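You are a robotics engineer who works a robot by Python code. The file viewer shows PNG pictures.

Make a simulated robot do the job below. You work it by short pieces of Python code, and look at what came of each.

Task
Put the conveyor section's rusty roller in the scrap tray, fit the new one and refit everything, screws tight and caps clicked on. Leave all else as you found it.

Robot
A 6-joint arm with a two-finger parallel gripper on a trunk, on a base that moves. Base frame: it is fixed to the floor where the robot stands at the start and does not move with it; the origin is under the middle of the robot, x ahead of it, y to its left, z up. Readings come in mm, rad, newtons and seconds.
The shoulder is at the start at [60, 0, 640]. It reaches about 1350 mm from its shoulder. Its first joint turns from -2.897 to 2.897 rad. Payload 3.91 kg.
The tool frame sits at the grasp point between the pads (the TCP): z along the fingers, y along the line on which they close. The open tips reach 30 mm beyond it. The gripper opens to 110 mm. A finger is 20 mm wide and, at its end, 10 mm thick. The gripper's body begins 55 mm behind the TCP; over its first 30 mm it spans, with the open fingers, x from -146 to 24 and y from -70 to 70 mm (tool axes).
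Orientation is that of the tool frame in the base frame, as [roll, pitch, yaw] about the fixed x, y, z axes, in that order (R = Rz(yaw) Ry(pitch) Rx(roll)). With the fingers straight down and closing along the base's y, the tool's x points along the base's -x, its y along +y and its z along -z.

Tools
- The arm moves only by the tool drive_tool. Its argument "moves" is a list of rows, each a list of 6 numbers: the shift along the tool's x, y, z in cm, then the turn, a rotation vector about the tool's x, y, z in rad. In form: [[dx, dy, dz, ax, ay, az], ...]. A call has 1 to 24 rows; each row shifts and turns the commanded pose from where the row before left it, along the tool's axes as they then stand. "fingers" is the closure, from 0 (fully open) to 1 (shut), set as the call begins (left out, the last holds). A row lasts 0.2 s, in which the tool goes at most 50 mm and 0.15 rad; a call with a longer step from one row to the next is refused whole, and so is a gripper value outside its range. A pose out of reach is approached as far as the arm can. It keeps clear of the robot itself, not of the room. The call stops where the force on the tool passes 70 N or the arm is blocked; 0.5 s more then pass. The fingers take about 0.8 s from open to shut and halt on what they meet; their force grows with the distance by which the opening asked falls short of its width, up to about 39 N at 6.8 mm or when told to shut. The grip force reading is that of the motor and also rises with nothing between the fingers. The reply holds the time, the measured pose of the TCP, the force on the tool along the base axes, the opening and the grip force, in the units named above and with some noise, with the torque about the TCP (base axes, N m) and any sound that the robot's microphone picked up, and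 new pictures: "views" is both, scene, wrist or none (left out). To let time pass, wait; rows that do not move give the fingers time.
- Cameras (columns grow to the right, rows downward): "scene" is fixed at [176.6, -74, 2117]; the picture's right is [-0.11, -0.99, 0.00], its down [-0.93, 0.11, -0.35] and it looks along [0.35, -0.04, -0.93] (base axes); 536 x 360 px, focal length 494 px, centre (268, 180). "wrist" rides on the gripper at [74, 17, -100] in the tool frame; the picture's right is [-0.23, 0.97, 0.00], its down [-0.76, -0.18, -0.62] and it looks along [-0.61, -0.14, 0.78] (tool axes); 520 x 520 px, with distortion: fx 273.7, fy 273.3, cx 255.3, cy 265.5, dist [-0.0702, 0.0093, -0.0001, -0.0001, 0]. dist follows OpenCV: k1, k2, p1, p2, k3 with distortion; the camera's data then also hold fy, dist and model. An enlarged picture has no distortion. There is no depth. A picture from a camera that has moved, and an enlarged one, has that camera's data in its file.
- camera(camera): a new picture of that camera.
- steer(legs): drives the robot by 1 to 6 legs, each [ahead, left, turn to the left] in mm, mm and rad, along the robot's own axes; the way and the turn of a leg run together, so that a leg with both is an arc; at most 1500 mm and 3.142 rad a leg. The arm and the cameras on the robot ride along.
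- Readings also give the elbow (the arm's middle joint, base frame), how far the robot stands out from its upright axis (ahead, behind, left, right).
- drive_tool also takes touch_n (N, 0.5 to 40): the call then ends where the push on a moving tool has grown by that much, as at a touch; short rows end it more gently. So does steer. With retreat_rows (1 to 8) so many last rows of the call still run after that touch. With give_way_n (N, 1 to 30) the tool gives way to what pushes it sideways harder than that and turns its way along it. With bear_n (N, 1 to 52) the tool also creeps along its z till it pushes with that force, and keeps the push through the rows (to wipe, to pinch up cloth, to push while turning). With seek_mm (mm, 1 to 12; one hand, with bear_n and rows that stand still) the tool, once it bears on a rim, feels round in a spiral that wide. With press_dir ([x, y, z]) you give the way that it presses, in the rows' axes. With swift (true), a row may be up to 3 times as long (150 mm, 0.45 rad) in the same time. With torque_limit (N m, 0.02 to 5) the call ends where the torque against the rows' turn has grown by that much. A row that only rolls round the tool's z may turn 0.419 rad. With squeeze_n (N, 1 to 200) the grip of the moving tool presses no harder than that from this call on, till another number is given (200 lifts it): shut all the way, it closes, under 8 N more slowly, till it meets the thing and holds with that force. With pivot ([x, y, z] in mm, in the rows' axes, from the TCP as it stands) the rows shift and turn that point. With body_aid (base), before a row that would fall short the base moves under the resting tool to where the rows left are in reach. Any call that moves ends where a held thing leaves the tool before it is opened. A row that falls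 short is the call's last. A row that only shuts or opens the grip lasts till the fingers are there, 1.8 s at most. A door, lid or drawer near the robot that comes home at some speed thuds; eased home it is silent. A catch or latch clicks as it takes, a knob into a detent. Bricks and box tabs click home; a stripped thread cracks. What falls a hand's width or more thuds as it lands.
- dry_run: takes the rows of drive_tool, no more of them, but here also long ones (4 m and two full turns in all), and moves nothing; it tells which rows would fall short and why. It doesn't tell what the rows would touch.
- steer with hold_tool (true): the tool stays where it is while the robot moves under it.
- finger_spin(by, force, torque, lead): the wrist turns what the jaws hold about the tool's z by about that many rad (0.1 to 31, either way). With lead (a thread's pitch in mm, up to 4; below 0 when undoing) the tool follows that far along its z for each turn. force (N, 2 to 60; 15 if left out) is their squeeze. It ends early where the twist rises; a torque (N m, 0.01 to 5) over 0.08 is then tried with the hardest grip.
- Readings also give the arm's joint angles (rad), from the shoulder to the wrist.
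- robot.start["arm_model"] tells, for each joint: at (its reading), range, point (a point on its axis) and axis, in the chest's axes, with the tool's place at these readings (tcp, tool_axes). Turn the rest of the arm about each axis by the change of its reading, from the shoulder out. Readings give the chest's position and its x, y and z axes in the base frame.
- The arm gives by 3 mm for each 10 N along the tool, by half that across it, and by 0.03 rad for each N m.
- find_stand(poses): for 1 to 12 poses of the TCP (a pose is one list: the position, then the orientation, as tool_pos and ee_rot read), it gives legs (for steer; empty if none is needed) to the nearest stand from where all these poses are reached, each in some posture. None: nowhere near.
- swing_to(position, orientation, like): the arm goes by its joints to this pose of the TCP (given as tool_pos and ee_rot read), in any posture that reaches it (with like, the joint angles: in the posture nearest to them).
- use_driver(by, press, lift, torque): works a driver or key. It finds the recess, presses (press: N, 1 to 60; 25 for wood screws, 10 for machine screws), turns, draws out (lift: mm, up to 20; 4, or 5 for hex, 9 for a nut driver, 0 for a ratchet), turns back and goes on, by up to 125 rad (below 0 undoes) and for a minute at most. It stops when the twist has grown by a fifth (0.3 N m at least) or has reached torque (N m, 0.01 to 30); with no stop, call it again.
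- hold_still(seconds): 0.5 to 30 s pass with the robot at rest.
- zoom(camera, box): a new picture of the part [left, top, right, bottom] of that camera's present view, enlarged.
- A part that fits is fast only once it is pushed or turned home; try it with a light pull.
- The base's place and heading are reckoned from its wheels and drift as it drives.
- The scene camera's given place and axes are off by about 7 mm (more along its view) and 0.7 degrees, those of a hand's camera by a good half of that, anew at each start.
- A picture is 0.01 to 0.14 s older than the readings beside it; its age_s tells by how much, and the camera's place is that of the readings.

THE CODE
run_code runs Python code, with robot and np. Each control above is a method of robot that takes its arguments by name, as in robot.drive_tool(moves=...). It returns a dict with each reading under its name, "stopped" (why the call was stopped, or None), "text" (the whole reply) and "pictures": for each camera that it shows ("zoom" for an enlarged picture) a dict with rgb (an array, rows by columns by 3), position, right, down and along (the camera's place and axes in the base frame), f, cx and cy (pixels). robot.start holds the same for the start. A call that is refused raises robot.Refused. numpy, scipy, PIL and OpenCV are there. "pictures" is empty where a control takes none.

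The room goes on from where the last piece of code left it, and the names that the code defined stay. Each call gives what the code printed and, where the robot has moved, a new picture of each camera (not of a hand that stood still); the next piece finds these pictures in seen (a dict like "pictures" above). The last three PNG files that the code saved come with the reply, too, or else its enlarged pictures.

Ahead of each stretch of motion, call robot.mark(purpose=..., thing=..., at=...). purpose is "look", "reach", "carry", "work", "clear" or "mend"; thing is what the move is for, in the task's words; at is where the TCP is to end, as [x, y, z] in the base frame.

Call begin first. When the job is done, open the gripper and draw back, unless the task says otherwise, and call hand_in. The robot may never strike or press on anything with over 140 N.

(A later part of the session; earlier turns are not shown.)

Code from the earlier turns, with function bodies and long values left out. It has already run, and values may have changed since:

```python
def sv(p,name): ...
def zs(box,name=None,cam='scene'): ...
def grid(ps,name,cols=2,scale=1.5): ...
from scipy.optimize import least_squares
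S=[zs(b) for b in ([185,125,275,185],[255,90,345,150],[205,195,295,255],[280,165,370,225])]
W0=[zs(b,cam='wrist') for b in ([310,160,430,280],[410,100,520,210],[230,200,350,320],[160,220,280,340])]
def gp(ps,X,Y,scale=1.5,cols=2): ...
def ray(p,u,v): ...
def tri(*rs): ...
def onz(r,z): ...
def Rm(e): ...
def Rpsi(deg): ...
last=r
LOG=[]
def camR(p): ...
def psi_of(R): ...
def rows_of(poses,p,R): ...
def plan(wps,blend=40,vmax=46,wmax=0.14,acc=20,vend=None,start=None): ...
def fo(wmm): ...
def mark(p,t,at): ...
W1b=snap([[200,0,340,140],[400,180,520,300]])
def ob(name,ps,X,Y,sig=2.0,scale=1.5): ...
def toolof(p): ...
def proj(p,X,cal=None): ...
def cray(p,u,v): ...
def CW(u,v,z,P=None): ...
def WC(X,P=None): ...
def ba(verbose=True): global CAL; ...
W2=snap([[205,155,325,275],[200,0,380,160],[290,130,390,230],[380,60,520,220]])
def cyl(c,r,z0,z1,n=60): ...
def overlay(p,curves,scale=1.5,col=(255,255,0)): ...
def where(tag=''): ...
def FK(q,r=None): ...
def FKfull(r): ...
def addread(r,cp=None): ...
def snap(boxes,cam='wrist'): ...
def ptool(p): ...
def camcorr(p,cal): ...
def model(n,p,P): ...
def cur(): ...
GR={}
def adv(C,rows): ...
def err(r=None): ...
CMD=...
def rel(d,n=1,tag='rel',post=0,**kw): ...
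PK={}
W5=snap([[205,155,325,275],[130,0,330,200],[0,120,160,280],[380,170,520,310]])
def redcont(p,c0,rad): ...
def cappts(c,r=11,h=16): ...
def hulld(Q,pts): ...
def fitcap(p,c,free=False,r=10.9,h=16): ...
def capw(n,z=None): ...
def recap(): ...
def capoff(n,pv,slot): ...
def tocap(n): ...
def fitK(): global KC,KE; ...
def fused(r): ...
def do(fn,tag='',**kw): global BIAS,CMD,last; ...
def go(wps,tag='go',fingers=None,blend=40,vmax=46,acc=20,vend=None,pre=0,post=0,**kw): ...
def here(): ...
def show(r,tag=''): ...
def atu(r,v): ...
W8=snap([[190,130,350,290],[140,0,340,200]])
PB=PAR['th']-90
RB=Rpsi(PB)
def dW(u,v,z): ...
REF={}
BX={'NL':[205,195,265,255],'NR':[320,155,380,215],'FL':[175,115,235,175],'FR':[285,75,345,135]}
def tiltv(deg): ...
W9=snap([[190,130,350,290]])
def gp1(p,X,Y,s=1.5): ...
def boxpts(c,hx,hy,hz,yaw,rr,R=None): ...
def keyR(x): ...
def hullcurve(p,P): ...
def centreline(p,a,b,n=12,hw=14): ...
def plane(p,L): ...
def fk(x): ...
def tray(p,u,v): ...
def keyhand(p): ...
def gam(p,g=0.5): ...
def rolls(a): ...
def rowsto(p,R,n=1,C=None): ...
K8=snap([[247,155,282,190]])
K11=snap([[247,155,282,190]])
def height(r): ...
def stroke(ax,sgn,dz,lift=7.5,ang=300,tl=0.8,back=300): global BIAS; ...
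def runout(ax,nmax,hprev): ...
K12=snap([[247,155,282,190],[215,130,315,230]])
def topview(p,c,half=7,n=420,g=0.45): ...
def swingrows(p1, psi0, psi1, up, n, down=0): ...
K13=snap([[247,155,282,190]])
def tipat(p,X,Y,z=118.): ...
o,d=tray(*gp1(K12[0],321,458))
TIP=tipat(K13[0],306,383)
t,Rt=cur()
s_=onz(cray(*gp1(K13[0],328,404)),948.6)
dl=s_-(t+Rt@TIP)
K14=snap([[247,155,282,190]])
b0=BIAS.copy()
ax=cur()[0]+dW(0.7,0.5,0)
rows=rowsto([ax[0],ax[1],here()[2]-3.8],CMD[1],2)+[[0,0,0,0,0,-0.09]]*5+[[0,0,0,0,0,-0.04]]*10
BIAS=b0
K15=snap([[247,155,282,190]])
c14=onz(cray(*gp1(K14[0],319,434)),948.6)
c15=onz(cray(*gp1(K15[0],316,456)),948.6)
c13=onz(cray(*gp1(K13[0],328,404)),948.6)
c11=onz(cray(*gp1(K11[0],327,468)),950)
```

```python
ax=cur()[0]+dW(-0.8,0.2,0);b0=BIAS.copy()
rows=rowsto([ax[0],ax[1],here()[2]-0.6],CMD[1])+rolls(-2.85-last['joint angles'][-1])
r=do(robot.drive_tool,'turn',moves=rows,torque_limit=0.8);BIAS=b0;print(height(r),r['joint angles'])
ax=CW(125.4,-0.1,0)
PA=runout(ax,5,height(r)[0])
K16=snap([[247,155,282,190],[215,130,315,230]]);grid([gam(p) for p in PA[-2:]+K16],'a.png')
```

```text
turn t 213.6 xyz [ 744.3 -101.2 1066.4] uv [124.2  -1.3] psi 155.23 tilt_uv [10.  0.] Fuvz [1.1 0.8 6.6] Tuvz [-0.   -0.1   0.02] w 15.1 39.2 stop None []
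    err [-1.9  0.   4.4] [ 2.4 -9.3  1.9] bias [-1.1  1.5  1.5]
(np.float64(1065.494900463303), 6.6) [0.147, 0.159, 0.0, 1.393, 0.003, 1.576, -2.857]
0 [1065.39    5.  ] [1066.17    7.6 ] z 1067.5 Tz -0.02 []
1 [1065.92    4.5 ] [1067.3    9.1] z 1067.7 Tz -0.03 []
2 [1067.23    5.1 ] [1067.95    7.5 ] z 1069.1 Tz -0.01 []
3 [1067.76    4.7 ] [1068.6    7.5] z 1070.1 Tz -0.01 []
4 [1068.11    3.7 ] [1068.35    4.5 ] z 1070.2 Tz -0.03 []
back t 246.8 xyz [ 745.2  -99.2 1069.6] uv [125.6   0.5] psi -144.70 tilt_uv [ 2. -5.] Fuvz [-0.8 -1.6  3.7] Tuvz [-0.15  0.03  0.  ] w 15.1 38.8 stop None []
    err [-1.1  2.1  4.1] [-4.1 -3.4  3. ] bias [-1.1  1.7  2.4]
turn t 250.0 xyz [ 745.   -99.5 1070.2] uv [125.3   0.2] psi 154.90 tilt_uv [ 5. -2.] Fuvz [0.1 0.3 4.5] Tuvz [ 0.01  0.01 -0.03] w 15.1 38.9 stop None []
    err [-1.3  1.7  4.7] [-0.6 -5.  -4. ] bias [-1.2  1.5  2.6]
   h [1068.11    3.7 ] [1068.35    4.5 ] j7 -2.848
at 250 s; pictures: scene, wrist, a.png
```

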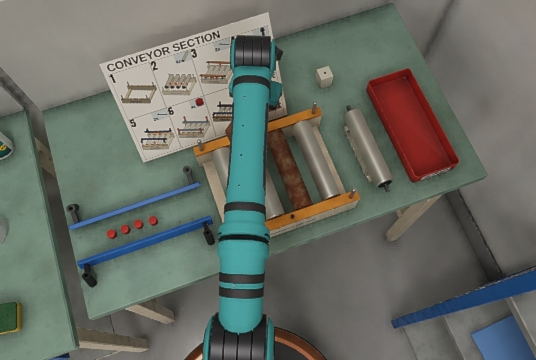

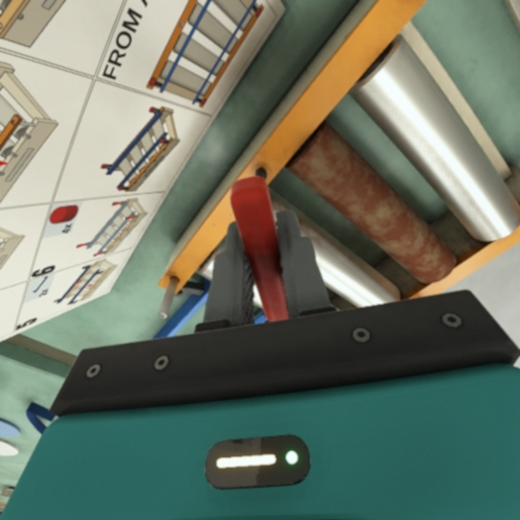

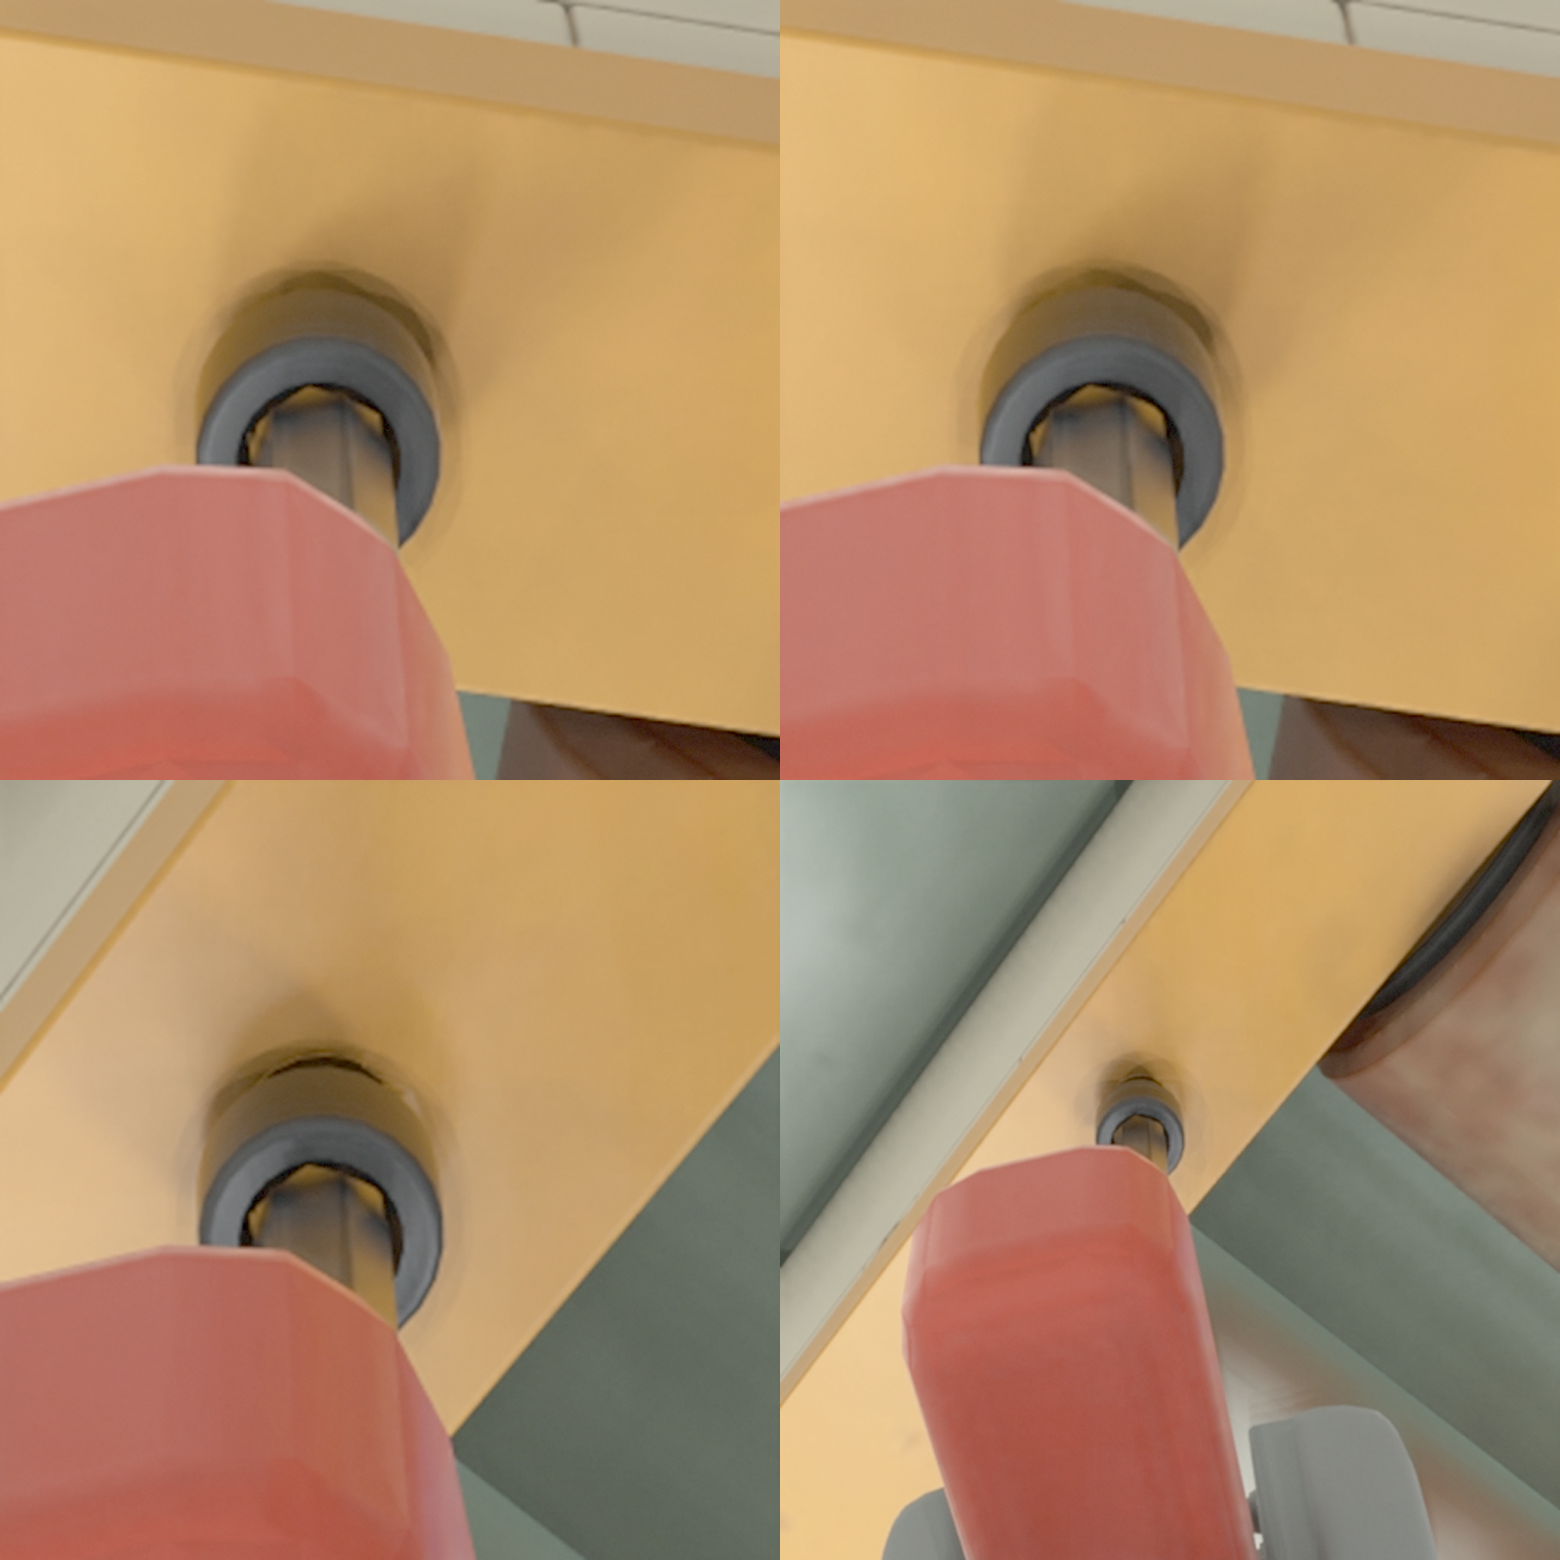

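```python
BIAS=np.array([-1.1,1.4,1.5])
TIP=np.array([0.4,0.5,118.])
hole=CW(244.9,-239.5,911)
tg=hole+[0,0,9]-RB@TIP
top=np.r_[tg[:2],1105]
rows=swingrows(top,psi_of(CMD[1]),PB,1105-here()[2],13)
C=adv(CMD,rows);rows+=plan([tg-BIAS],acc=18,vend=10,start=C);print(len(rows),np.abs(rows).max(0))
mark('carry','hex key',CW(244.9,-239.5,980))
do(robot.drive_tool,'tohold',moves=rows,swift=True)
K17=snap([[243,150,288,195]]);grid([gam(K17[0],0.8)],'a.png')
```

```text
20 [2.33 2.3  2.25 0.   0.   0.35]
tohold t 255.1 xyz [ 917.5 -304.2 1039.6] uv [ 244.3 -239.6] psi -76.03 tilt_uv [ 4. -2.] Fuvz [-0.5  0.  -0.1] Tuvz [-0.03 -0.01  0.  ] w 15.1 39.5 stop None []
    err [-1.3  1.7  3.1] [-1.3 -4.1  4.3] bias [-1.2  1.5  2.1]
at 255 s; pictures: scene, wrist, a.png
```

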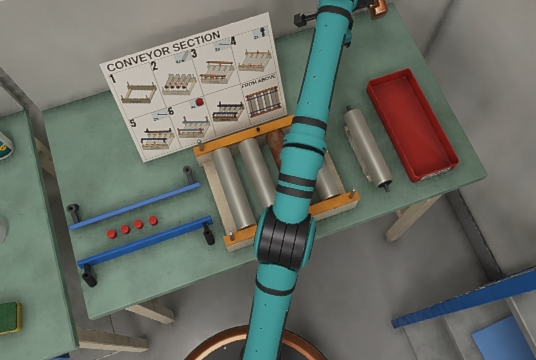

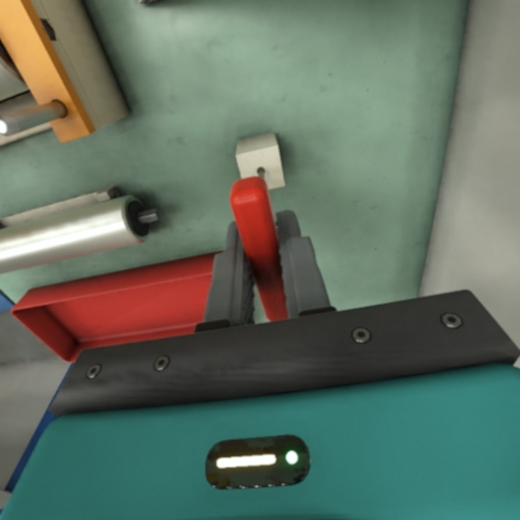

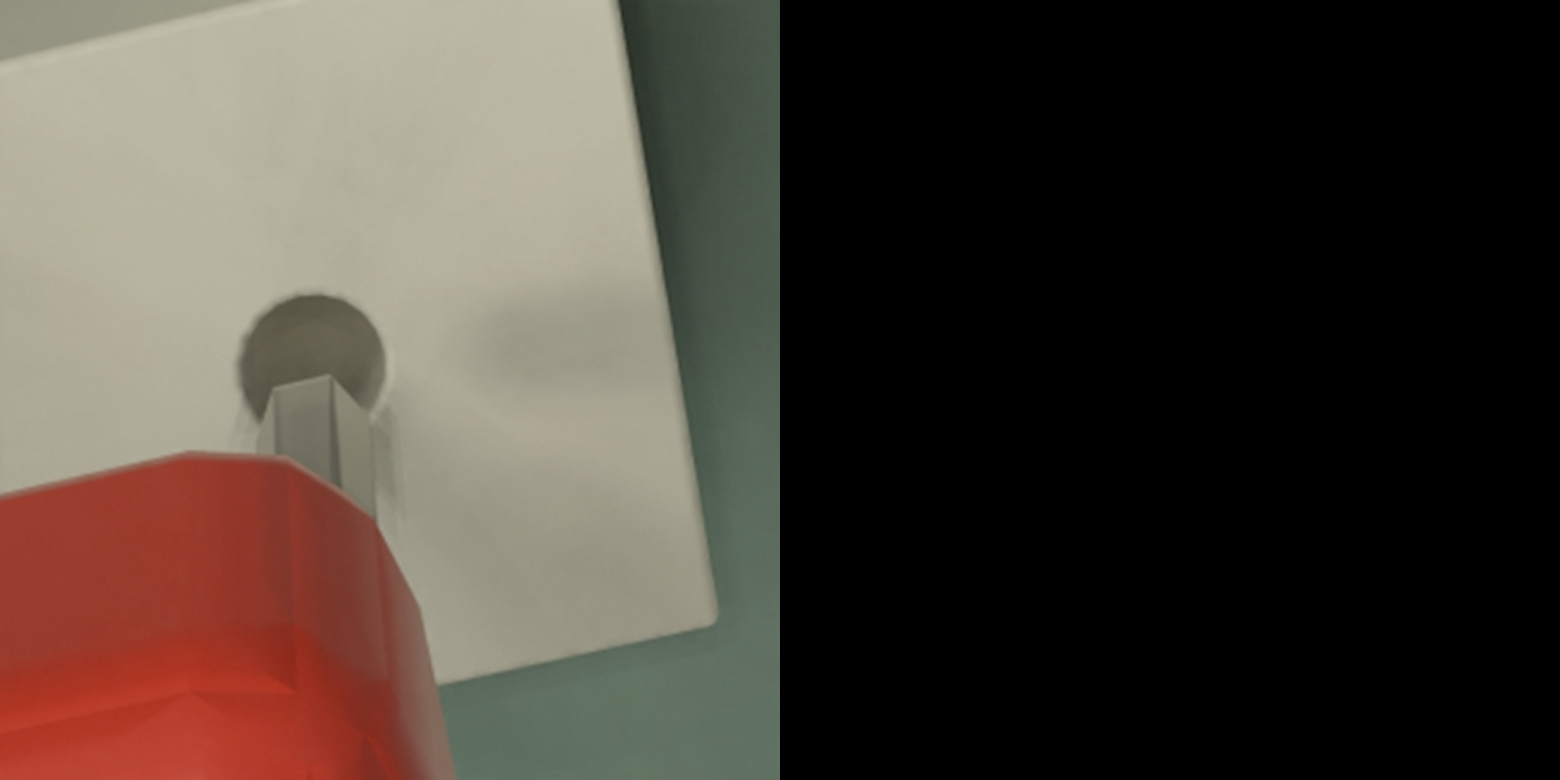

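```python
TIP=tipat(K17[0],302,382);t,Rt=cur();h_=onz(cray(*gp1(K17[0],312,365)),911);print(TIP,WC(h_))
dl=h_-(t+Rt@TIP);dl[2]=0;print(dl)
rows=rowsto(here()+dl+[0,0,-4],CMD[1])+[[0,0,0.5,0,0,0]]*10+[[0,0,0.25,0,0,0]]*5
r=do(robot.drive_tool,'insert',moves=rows,touch_n=4);assert r['stopped'] and cur()[0][2]<984
PK['key']=LOG[-1][2]
mark('clear','hex key',here()+[0,0,50])
do(robot.drive_tool,'open',moves=[[0]*6],fingers=fo(35))
tg=CW(125,0,966);mark('reach','far keeper bar',tg);t=here()
go([t+[0,0,62],(CW(150,-90,1050),RB),tg+[0,0,62],tg+[0,0,32]],blend=[14,60,25],vend=14)
W10=snap([[190,130,350,290],[100,0,360,260],[0,100,200,330]]);grid(W10+snap([[295,42,355,98]],'scene'),'a.png')
```

```text
[  0.46   0.46 118.  ] [ 245.36 -239.86  911.  ]
[ 0.25 -0.41  0.  ]
insert t 258.7 xyz [ 918.1 -304.6  980.6] uv [ 244.8 -240.1] psi -76.01 tilt_uv [ 2. -2.] Fuvz [ 0.2  0.6 -0.7] Tuvz [-0.03  0.01 -0.01] w 15.1 39.0 stop stopped in row 16: the force on the tool changed by as much as was asked []
    err [-0.9  1.7  2.1] [-1.8 -2.9  4.7] bias [-1.2  1.5  2.1]
open t 259.5 xyz [ 918.1 -304.3  981.3] uv [ 244.9 -239.8] psi -76.01 tilt_uv [ 3. -1.] Fuvz [ 0.   0.1 -0.1] Tuvz [-0.02 -0.01  0.01] w 35.0 0.1 stop None []
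    err [-0.9  2.   2.7] [-0.2 -2.8  4.8] bias [-1.1  1.7  2.3]
go t 263.0 xyz [ 744.4 -101.1  996.1] uv [124.4  -1.2] psi -75.99 tilt_uv [ 1. -1.] Fuvz [ 0.5  0.4 -0.1] Tuvz [0.03 0.   0.  ] w 35.0 0.1 stop None []
    err [-1.4  0.3  0.4] [-0.5 -0.9  5. ] bias [-1.2  1.2  1.6]
at 263 s; pictures: scene, wrist, a.png
```

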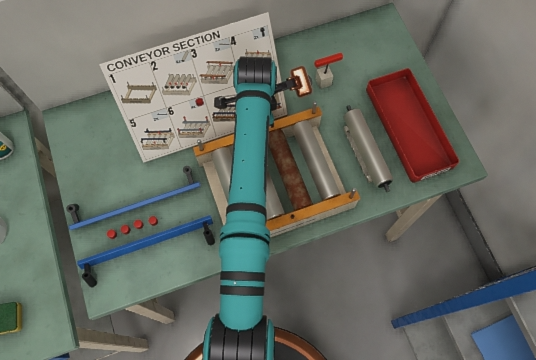

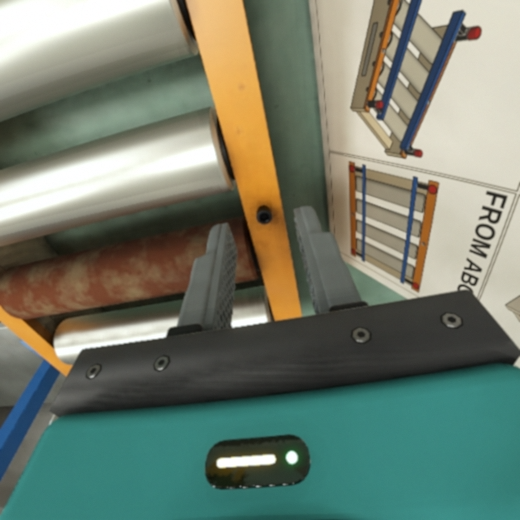

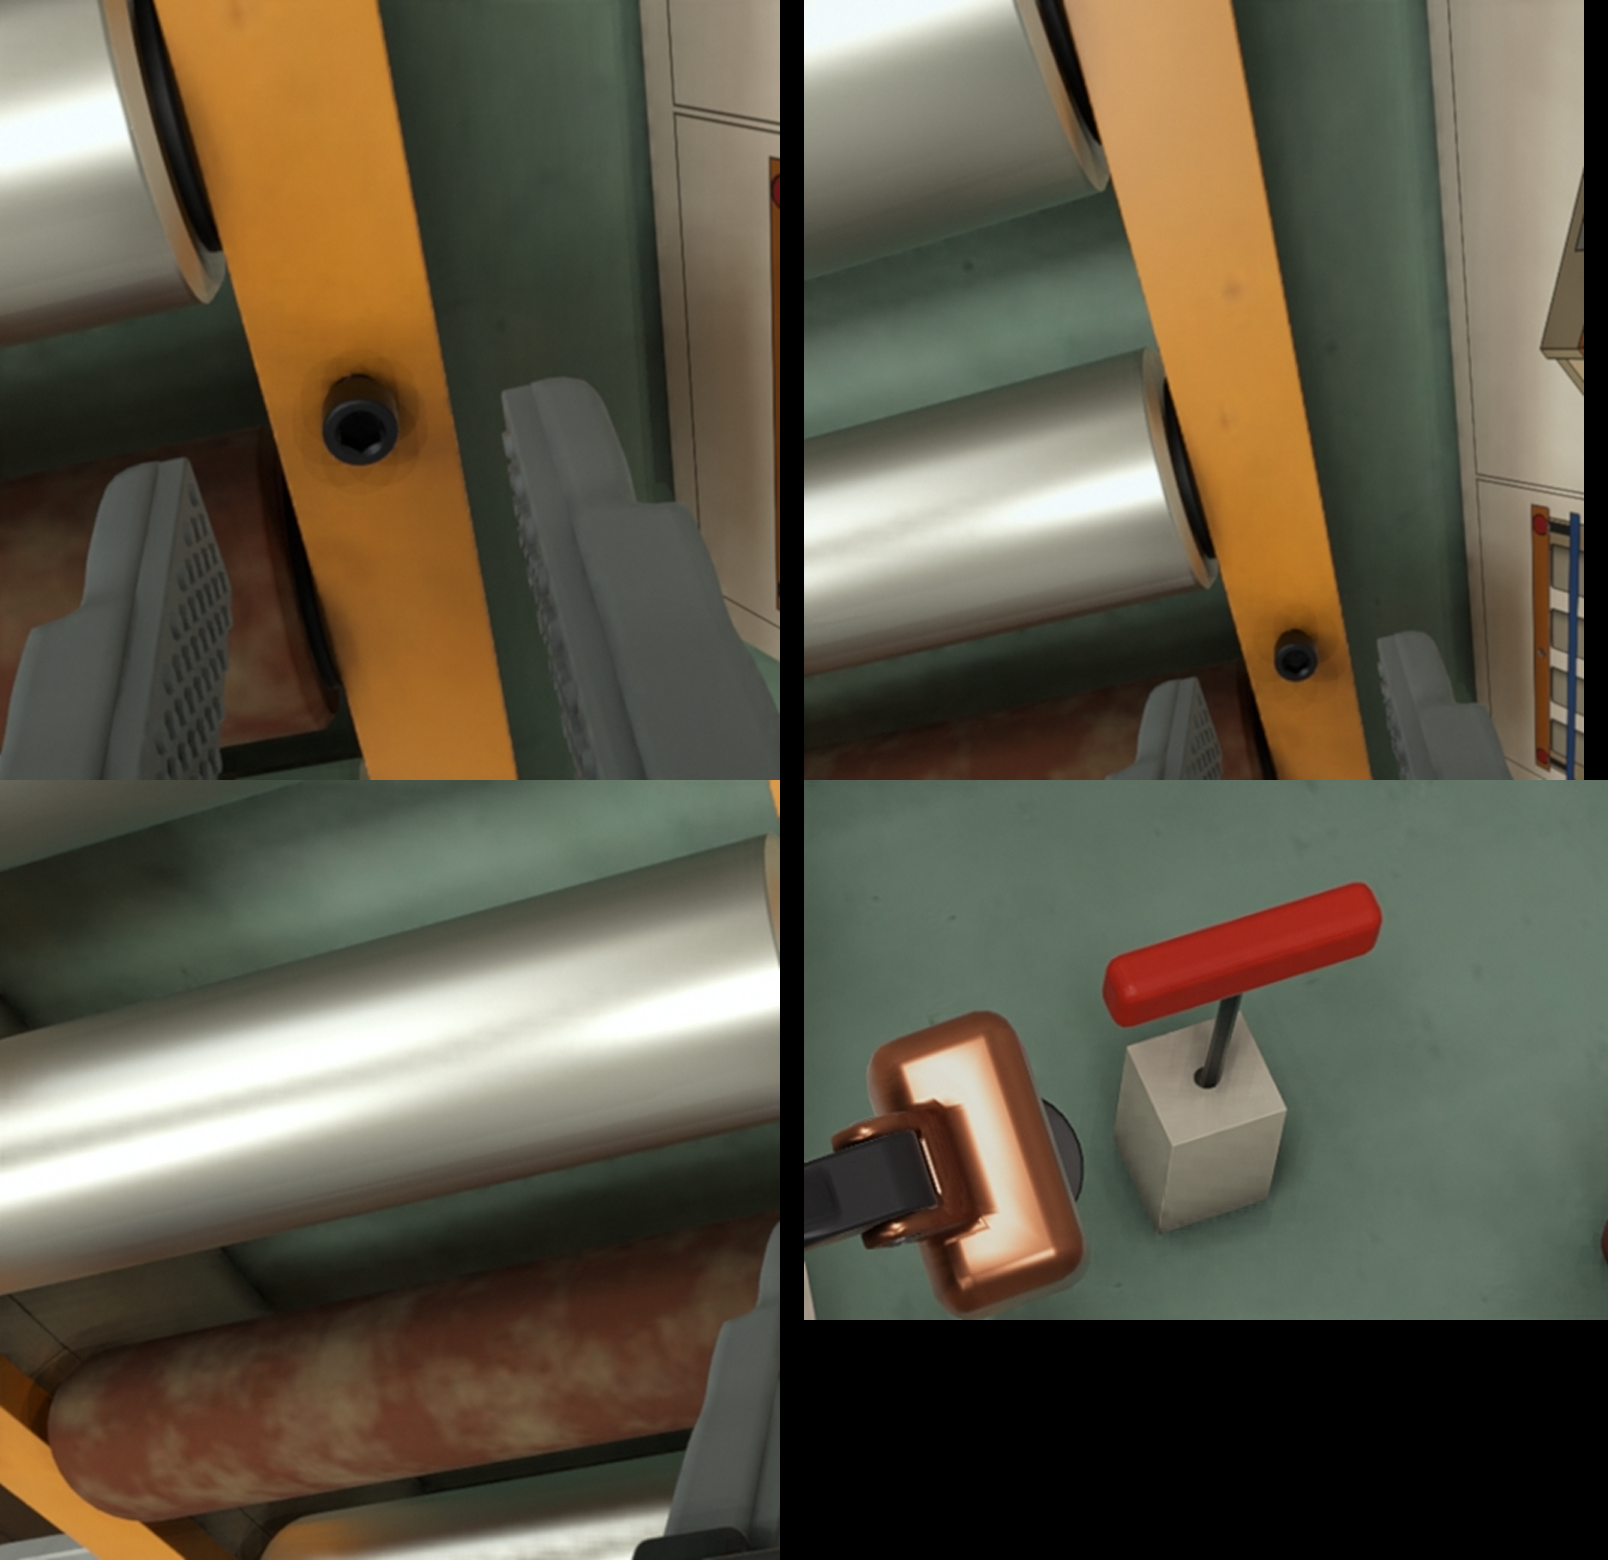

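```python
def tang(p,X,Y):
    o,d=cray(*gp1(p,X,Y));o2=WC(o);d2=WC(o+d)-o2;n=np.array([d2[2],-d2[1]]);n/=np.linalg.norm(n);return o2[1:],n
def fitroll(items,r=None):
    T=[tang(*i) for i in items]
    f=lambda x:[abs((x[:2]-o)@n)-(r or x[2]) for o,n in T]
    return T,f
it2=[(W10[1],336,348),(W10[1],3,436),(W10[1],391,588),(W10[1],3,676),(W8[0],145,227),(W8[0],770,83),(W8[1],450,372),(W9[0],520,165),(S[2],552,640-540+100)][:-1]
T,f=fitroll(it2,25);s=least_squares(f,[37,930]);print('roller2',s.x,s.fun)
it3=[(W10[0],250,431),(W10[0],300,731),(W8[0],215,344),(W8[0],270,612),(W1b[0],305,173),(W2[1],1030-780,205),(W5[1],1090-780,228),(W0[1],1158-780,620),(W9[0],520,300)]
T,f=fitroll(it3,25);s=least_squares(f,[-37,930]);print('rusty',s.x,s.fun)
print([WC(onz(cray(*gp1(W10[0],X,Y)),943)) for X,Y in ((155,2),(369,778),(378,2),(516,778))],WC(onz(cray(*gp1(W10[0],360,432)),952.6)))
```

```text
roller2 [ 36.51 922.6 ] [-0.19  0.12  0.11  0.44 -0.41 -0.24 -0.08 -0.04]
rusty [-37.92 925.26] [-0.94 -0.09  0.29 -0.85 -0.21  0.57  0.41  0.59  0.07]
[array([113.16,  51.3 , 943.  ]), array([113.01, -68.16, 943.  ]), array([136.96,  45.86, 943.  ]), array([136.67, -73.71, 943.  ])] [125.15  -0.16 952.6 ]
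at 263 s; pictures: none, as the robot has not moved
```

```python
tg=CW(125,0,966.2)
go([(tg,RB)],vend=7,acc=12,touch_n=5)
r=do(robot.drive_tool,'grip',moves=[[0]*6],fingers=1.0);GR['kF']=LOG[-1][2]
B1=snap([[200,170,340,310]]);assert 21<r['gripper_width']<25
mark('carry','far keeper bar',CW(152,364,893))
r=rel([0,0,70],14,'lift',touch_n=9)
B1+=snap([[200,170,340,310]])
REF['kF']=(LOG[-1][2],snap([BX['FL'],BX['FR']],'scene'),B1[1:])
grid(B1+REF['kF'][1],'a.png')
```

```text
go t 264.8 xyz [ 745.6 -100.3  964.7] uv [125.7  -0.7] psi -76.02 tilt_uv [ 2. -1.] Fuvz [-0.1  0.3 -0.2] Tuvz [ 0.01 -0.   -0.01] w 35.0 0.1 stop None []
    err [-0.3  0.7  0.2] [-0.7 -1.9  4.5] bias [-0.9  1.   1.1]
grip t 265.4 xyz [ 745.7 -100.1  964.6] uv [125.8  -0.5] psi -76.02 tilt_uv [ 1. -1.] Fuvz [ 0.  -0.2  0.2] Tuvz [ 0.21 -0.01 -0.01] w 23.6 39.1 stop None []
    err [-0.3  0.9  0. ] [-0.6 -1.3  4.5] bias [-0.7  1.   0.7]
lift t 268.7 xyz [ 744.7  -99.8 1035.2] uv [125.   0.] psi -76.03 tilt_uv [ 1. -1.] Fuvz [ 0.  -1.2 -2.8] Tuvz [ 0.    0.06 -0.04] w 23.6 39.4 stop None []
    err [-1.2  1.2  0.6] [-0.8 -1.6  4.3] bias [-0.8  1.1  0.7]
at 269 s; pictures: scene, wrist, a.png
```

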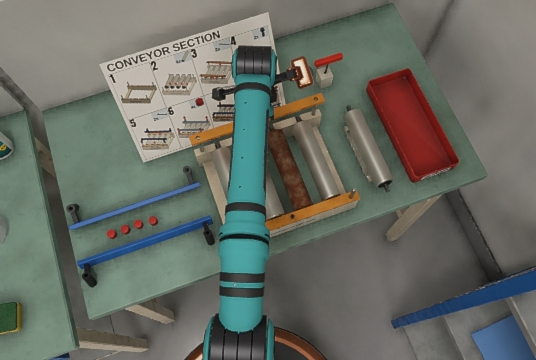

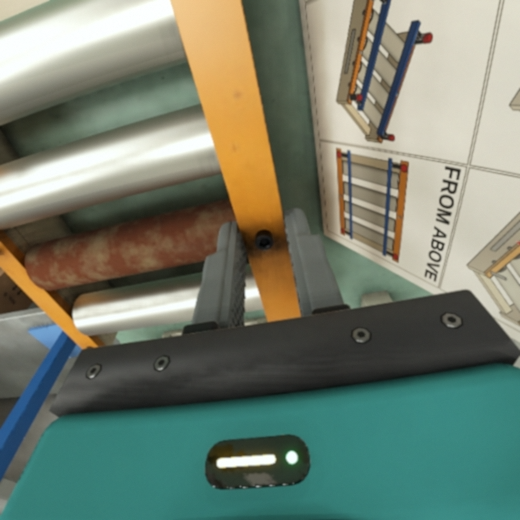

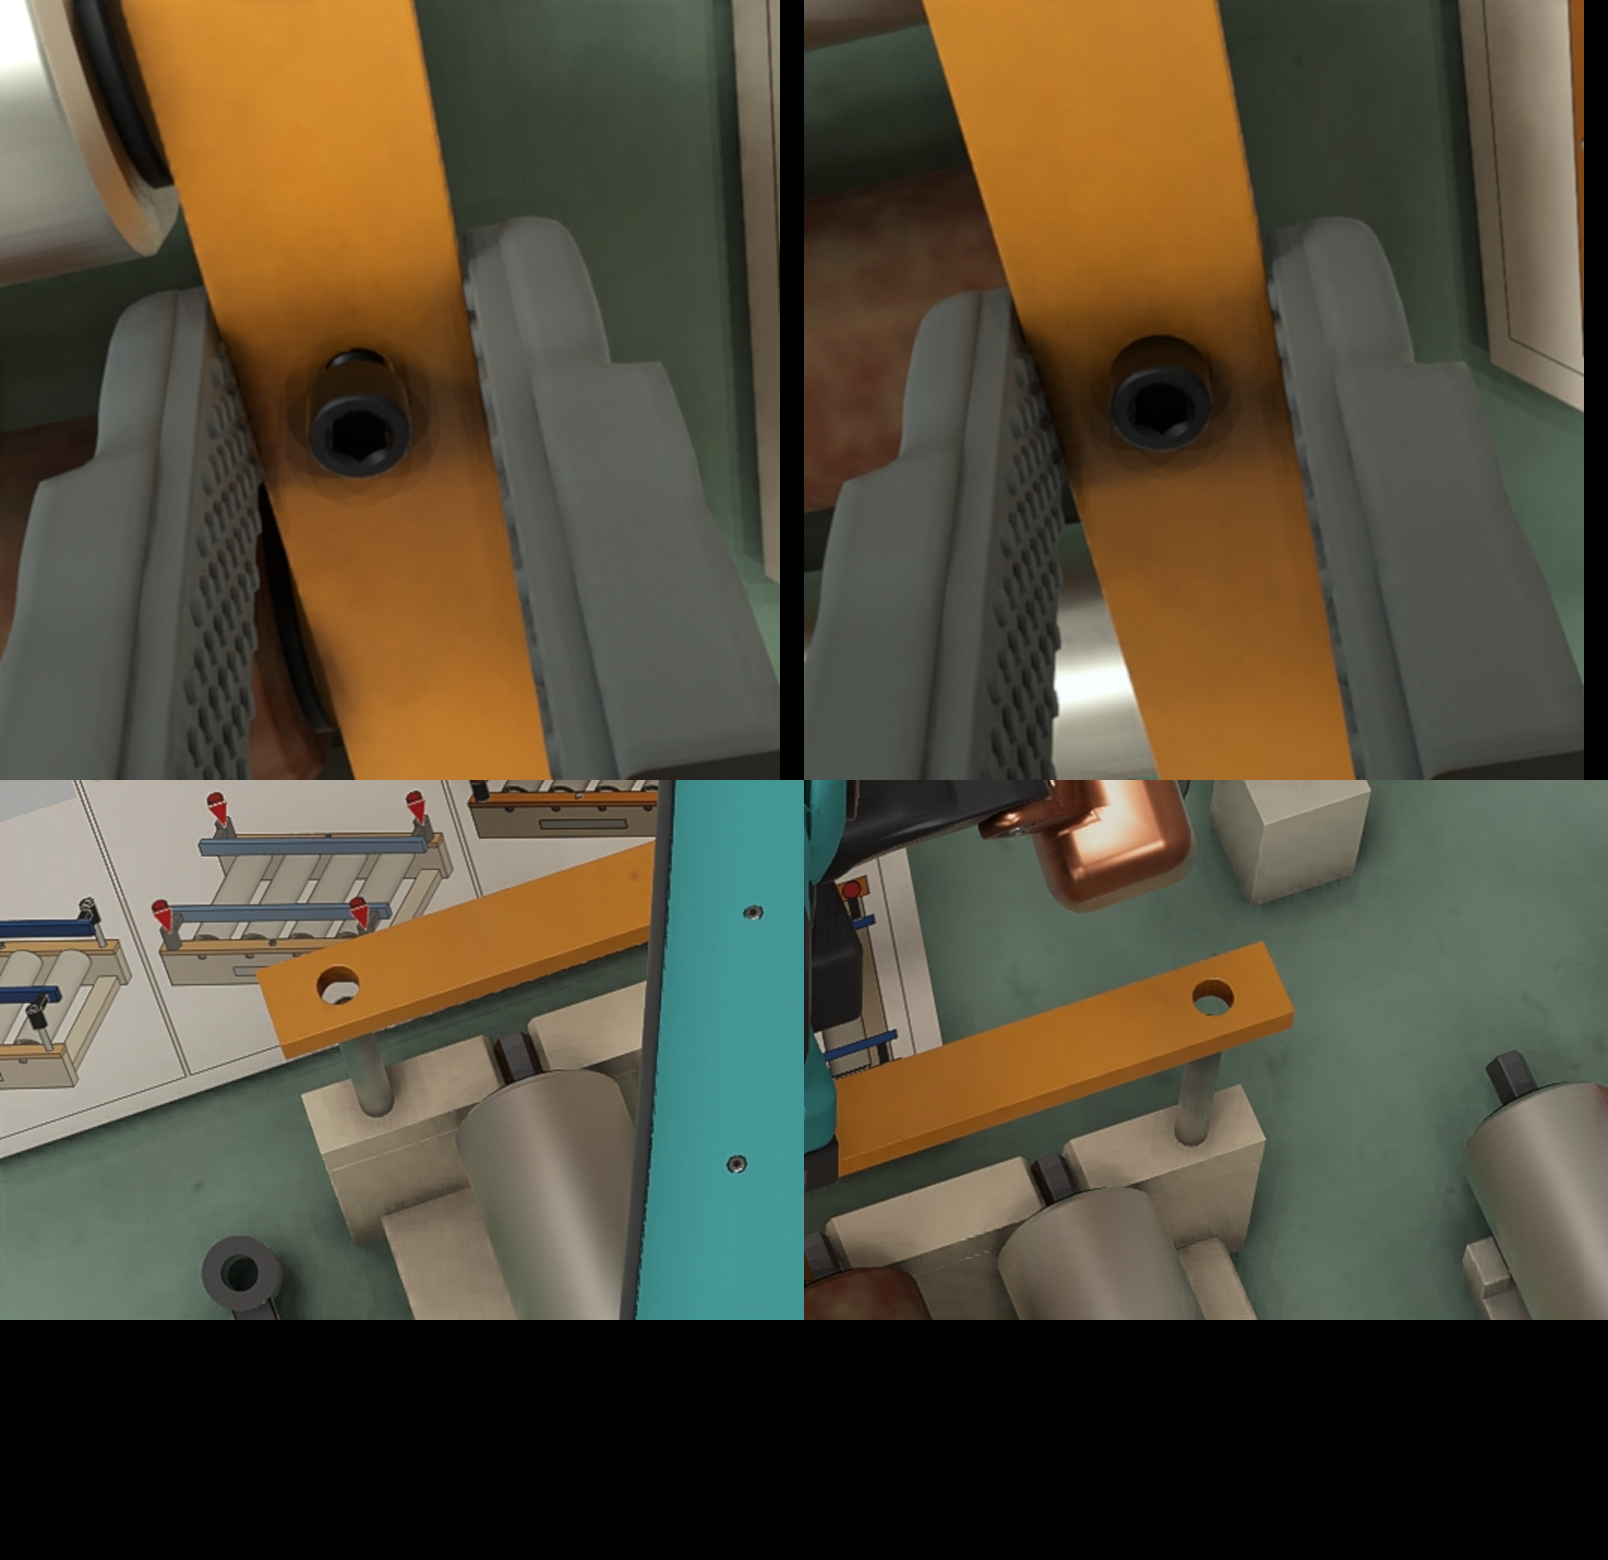

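```python
pk=CW(152,364,892);t=here()
go([t+[0,0,28],(CW(150,364,1063),RB),pk+[0,0,60],pk+[0,0,20]],blend=[24,36,25],vend=14)
B2=snap([[200,170,340,310]])
r=rel([0,0,-26],9,'touch',touch_n=4)
B2+=snap([[200,170,340,310]]);B2+=snap([[40,165,100,225],[145,130,205,190]],'scene');grid(B2,'a.png')
```

```text
go t 272.5 xyz [684.7 261.6 912. ] uv [152.5 365.3] psi -76.01 tilt_uv [ 1. -1.] Fuvz [-0.1  1.  -1.8] Tuvz [-0.02 -0.01  0.03] w 23.6 39.2 stop None []
    err [-0.7  2.4  0.7] [-1.3 -0.9  4.7] bias [-0.8  1.5  0.7]
touch t 275.0 xyz [684.  260.5 892.1] uv [151.5 364.4] psi -76.10 tilt_uv [ 1. -0.] Fuvz [-0.3  0.3 -1.2] Tuvz [-0.08  0.01 -0.04] w 23.6 38.9 stop stopped in row 9: the force on the tool changed by as much as was asked []
    err [-1.4  1.4  0.7] [-0.2 -1.3  3.1] bias [-0.8  1.5  0.7]
at 275 s; pictures: scene, wrist, a.png
```

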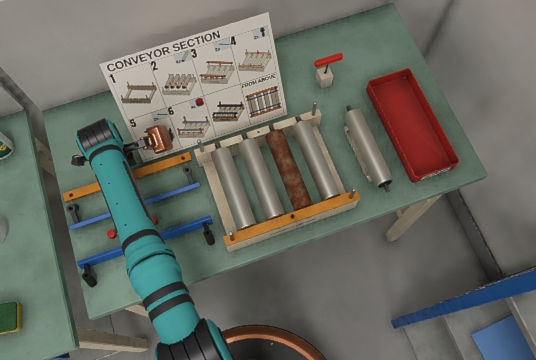

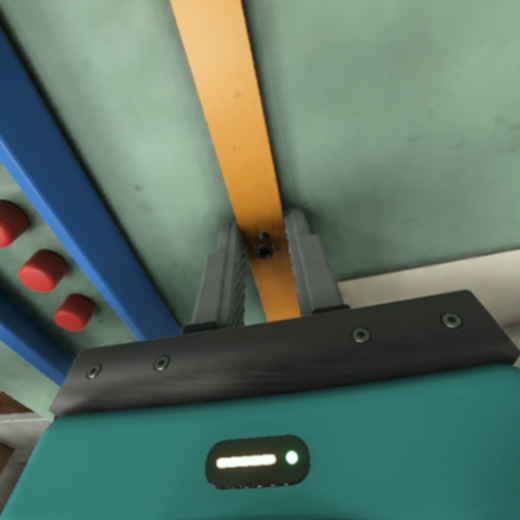

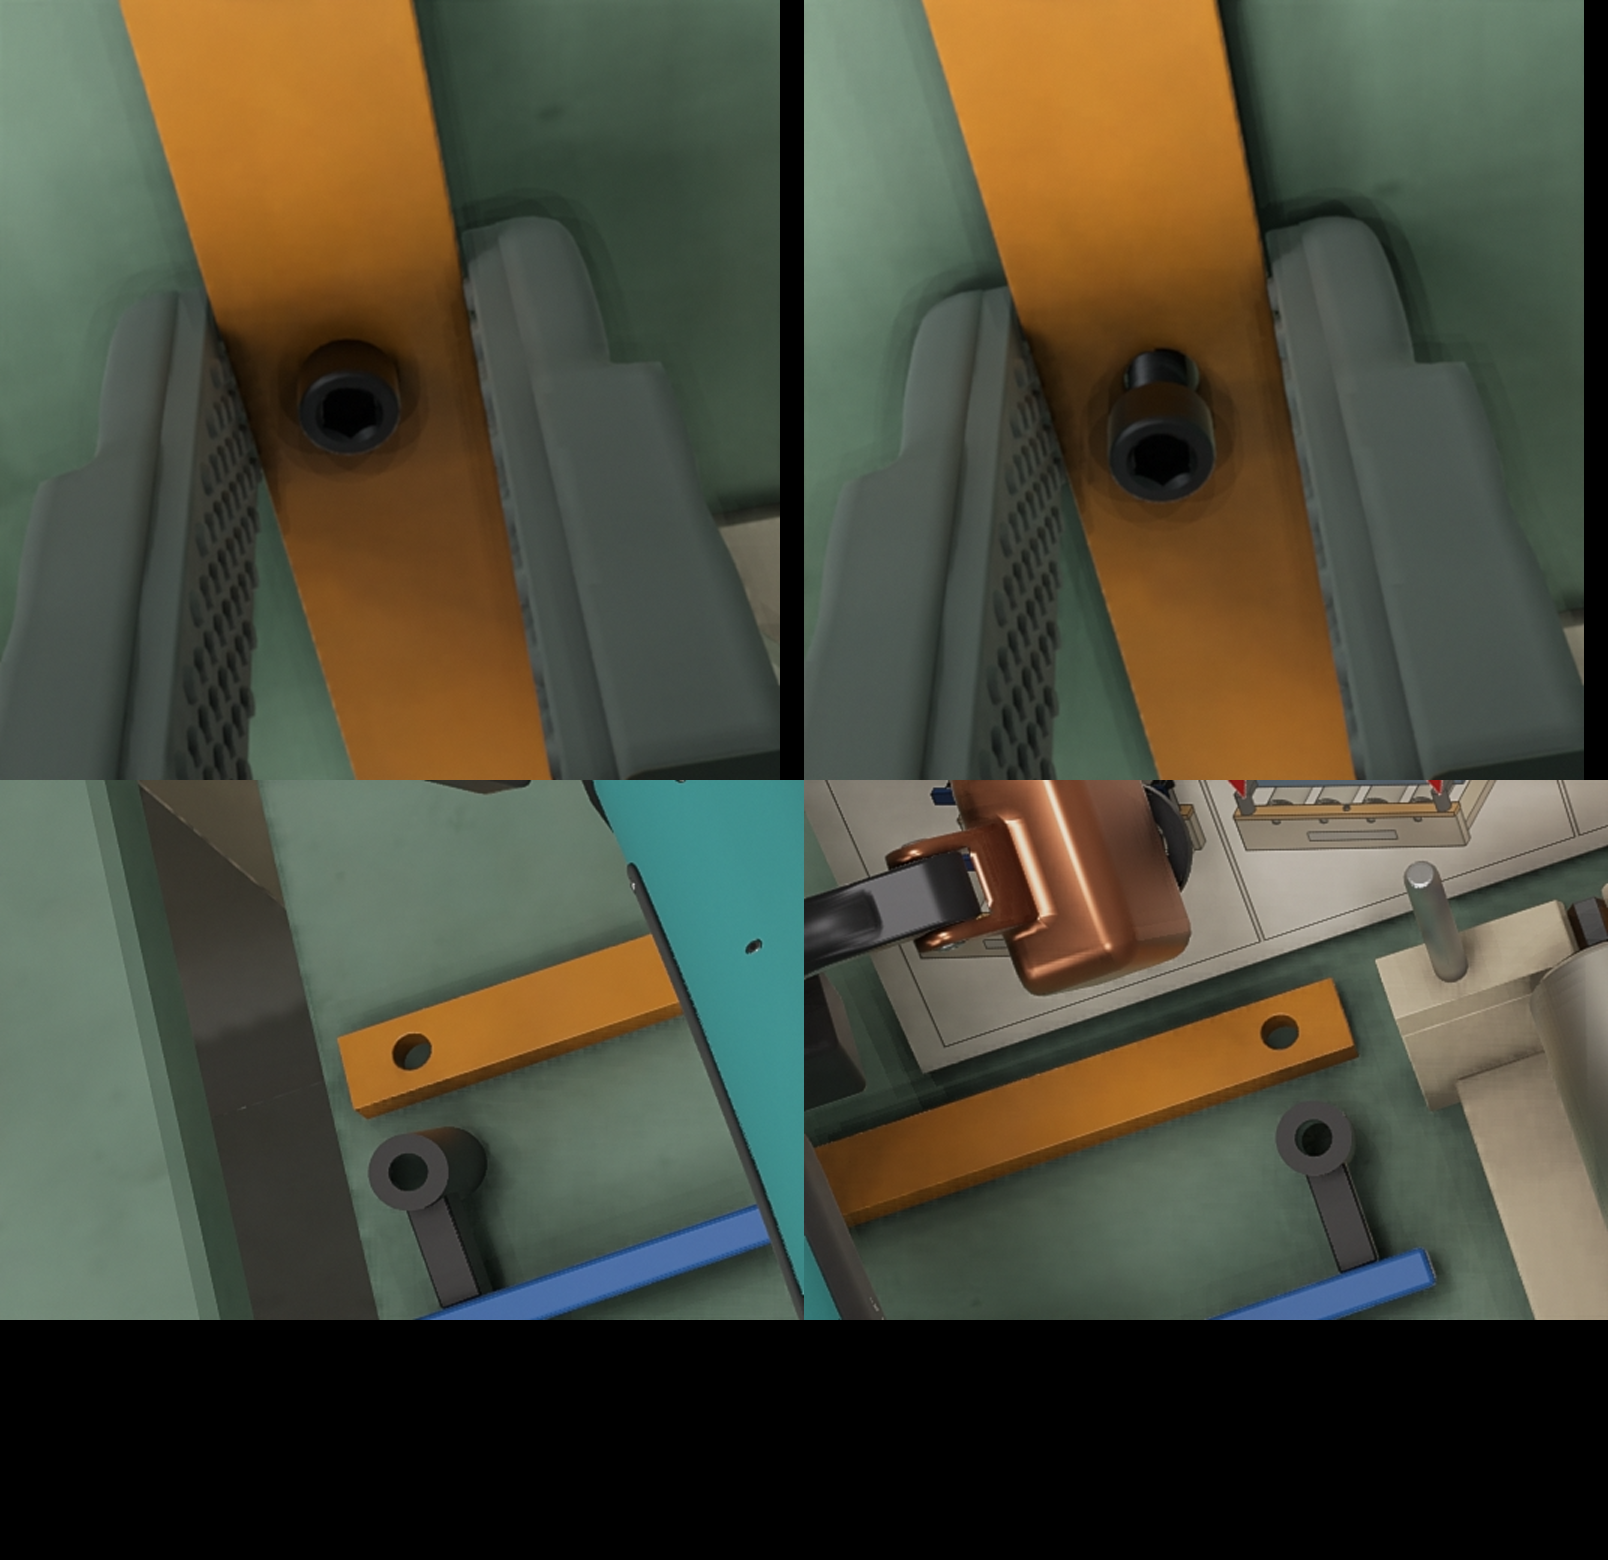

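```python
PK['kF']=LOG[-1][2]
mark('clear','far keeper bar',here()+[0,0,50])
do(robot.drive_tool,'open',moves=[[0]*6],fingers=fo(35))
B3=snap([[200,170,340,310]])
tg=CW(-125,0,965.3);mark('reach','near keeper bar',tg);t=here()
go([t+[0,0,70],CW(105,320,1055),(tg+[0,0,90],RB),tg+[0,0,32]],blend=[35,60,40],vend=14)
W11=snap([[190,130,350,290]]);grid(B3+W11+snap([[40,140,210,240]],'scene'),'a.png')
```

```text
open t 275.6 xyz [684.3 260.7 891.8] uv [151.9 364.5] psi -75.99 tilt_uv [-0. -1.] Fuvz [ 0.   0.1 -0.6] Tuvz [ 0.02 -0.04  0.  ] w 34.9 0.0 stop None []
    err [-1.1  1.5  0.4] [-1.4 -0.3  5. ] bias [-0.9  1.5  0.6]
go t 279.9 xyz [ 502.6 -159.9  995.8] uv [-124.5   -0.9] psi -76.09 tilt_uv [3. 0.] Fuvz [-0.3 -0.2  0.1] Tuvz [-0.    0.03 -0.02] w 34.9 0.1 stop None []
    err [-0.2  0.8 -0.9] [ 0.8 -2.4  3.2] bias [-0.6  1.3  0.1]
at 280 s; pictures: scene, wrist, a.png
```

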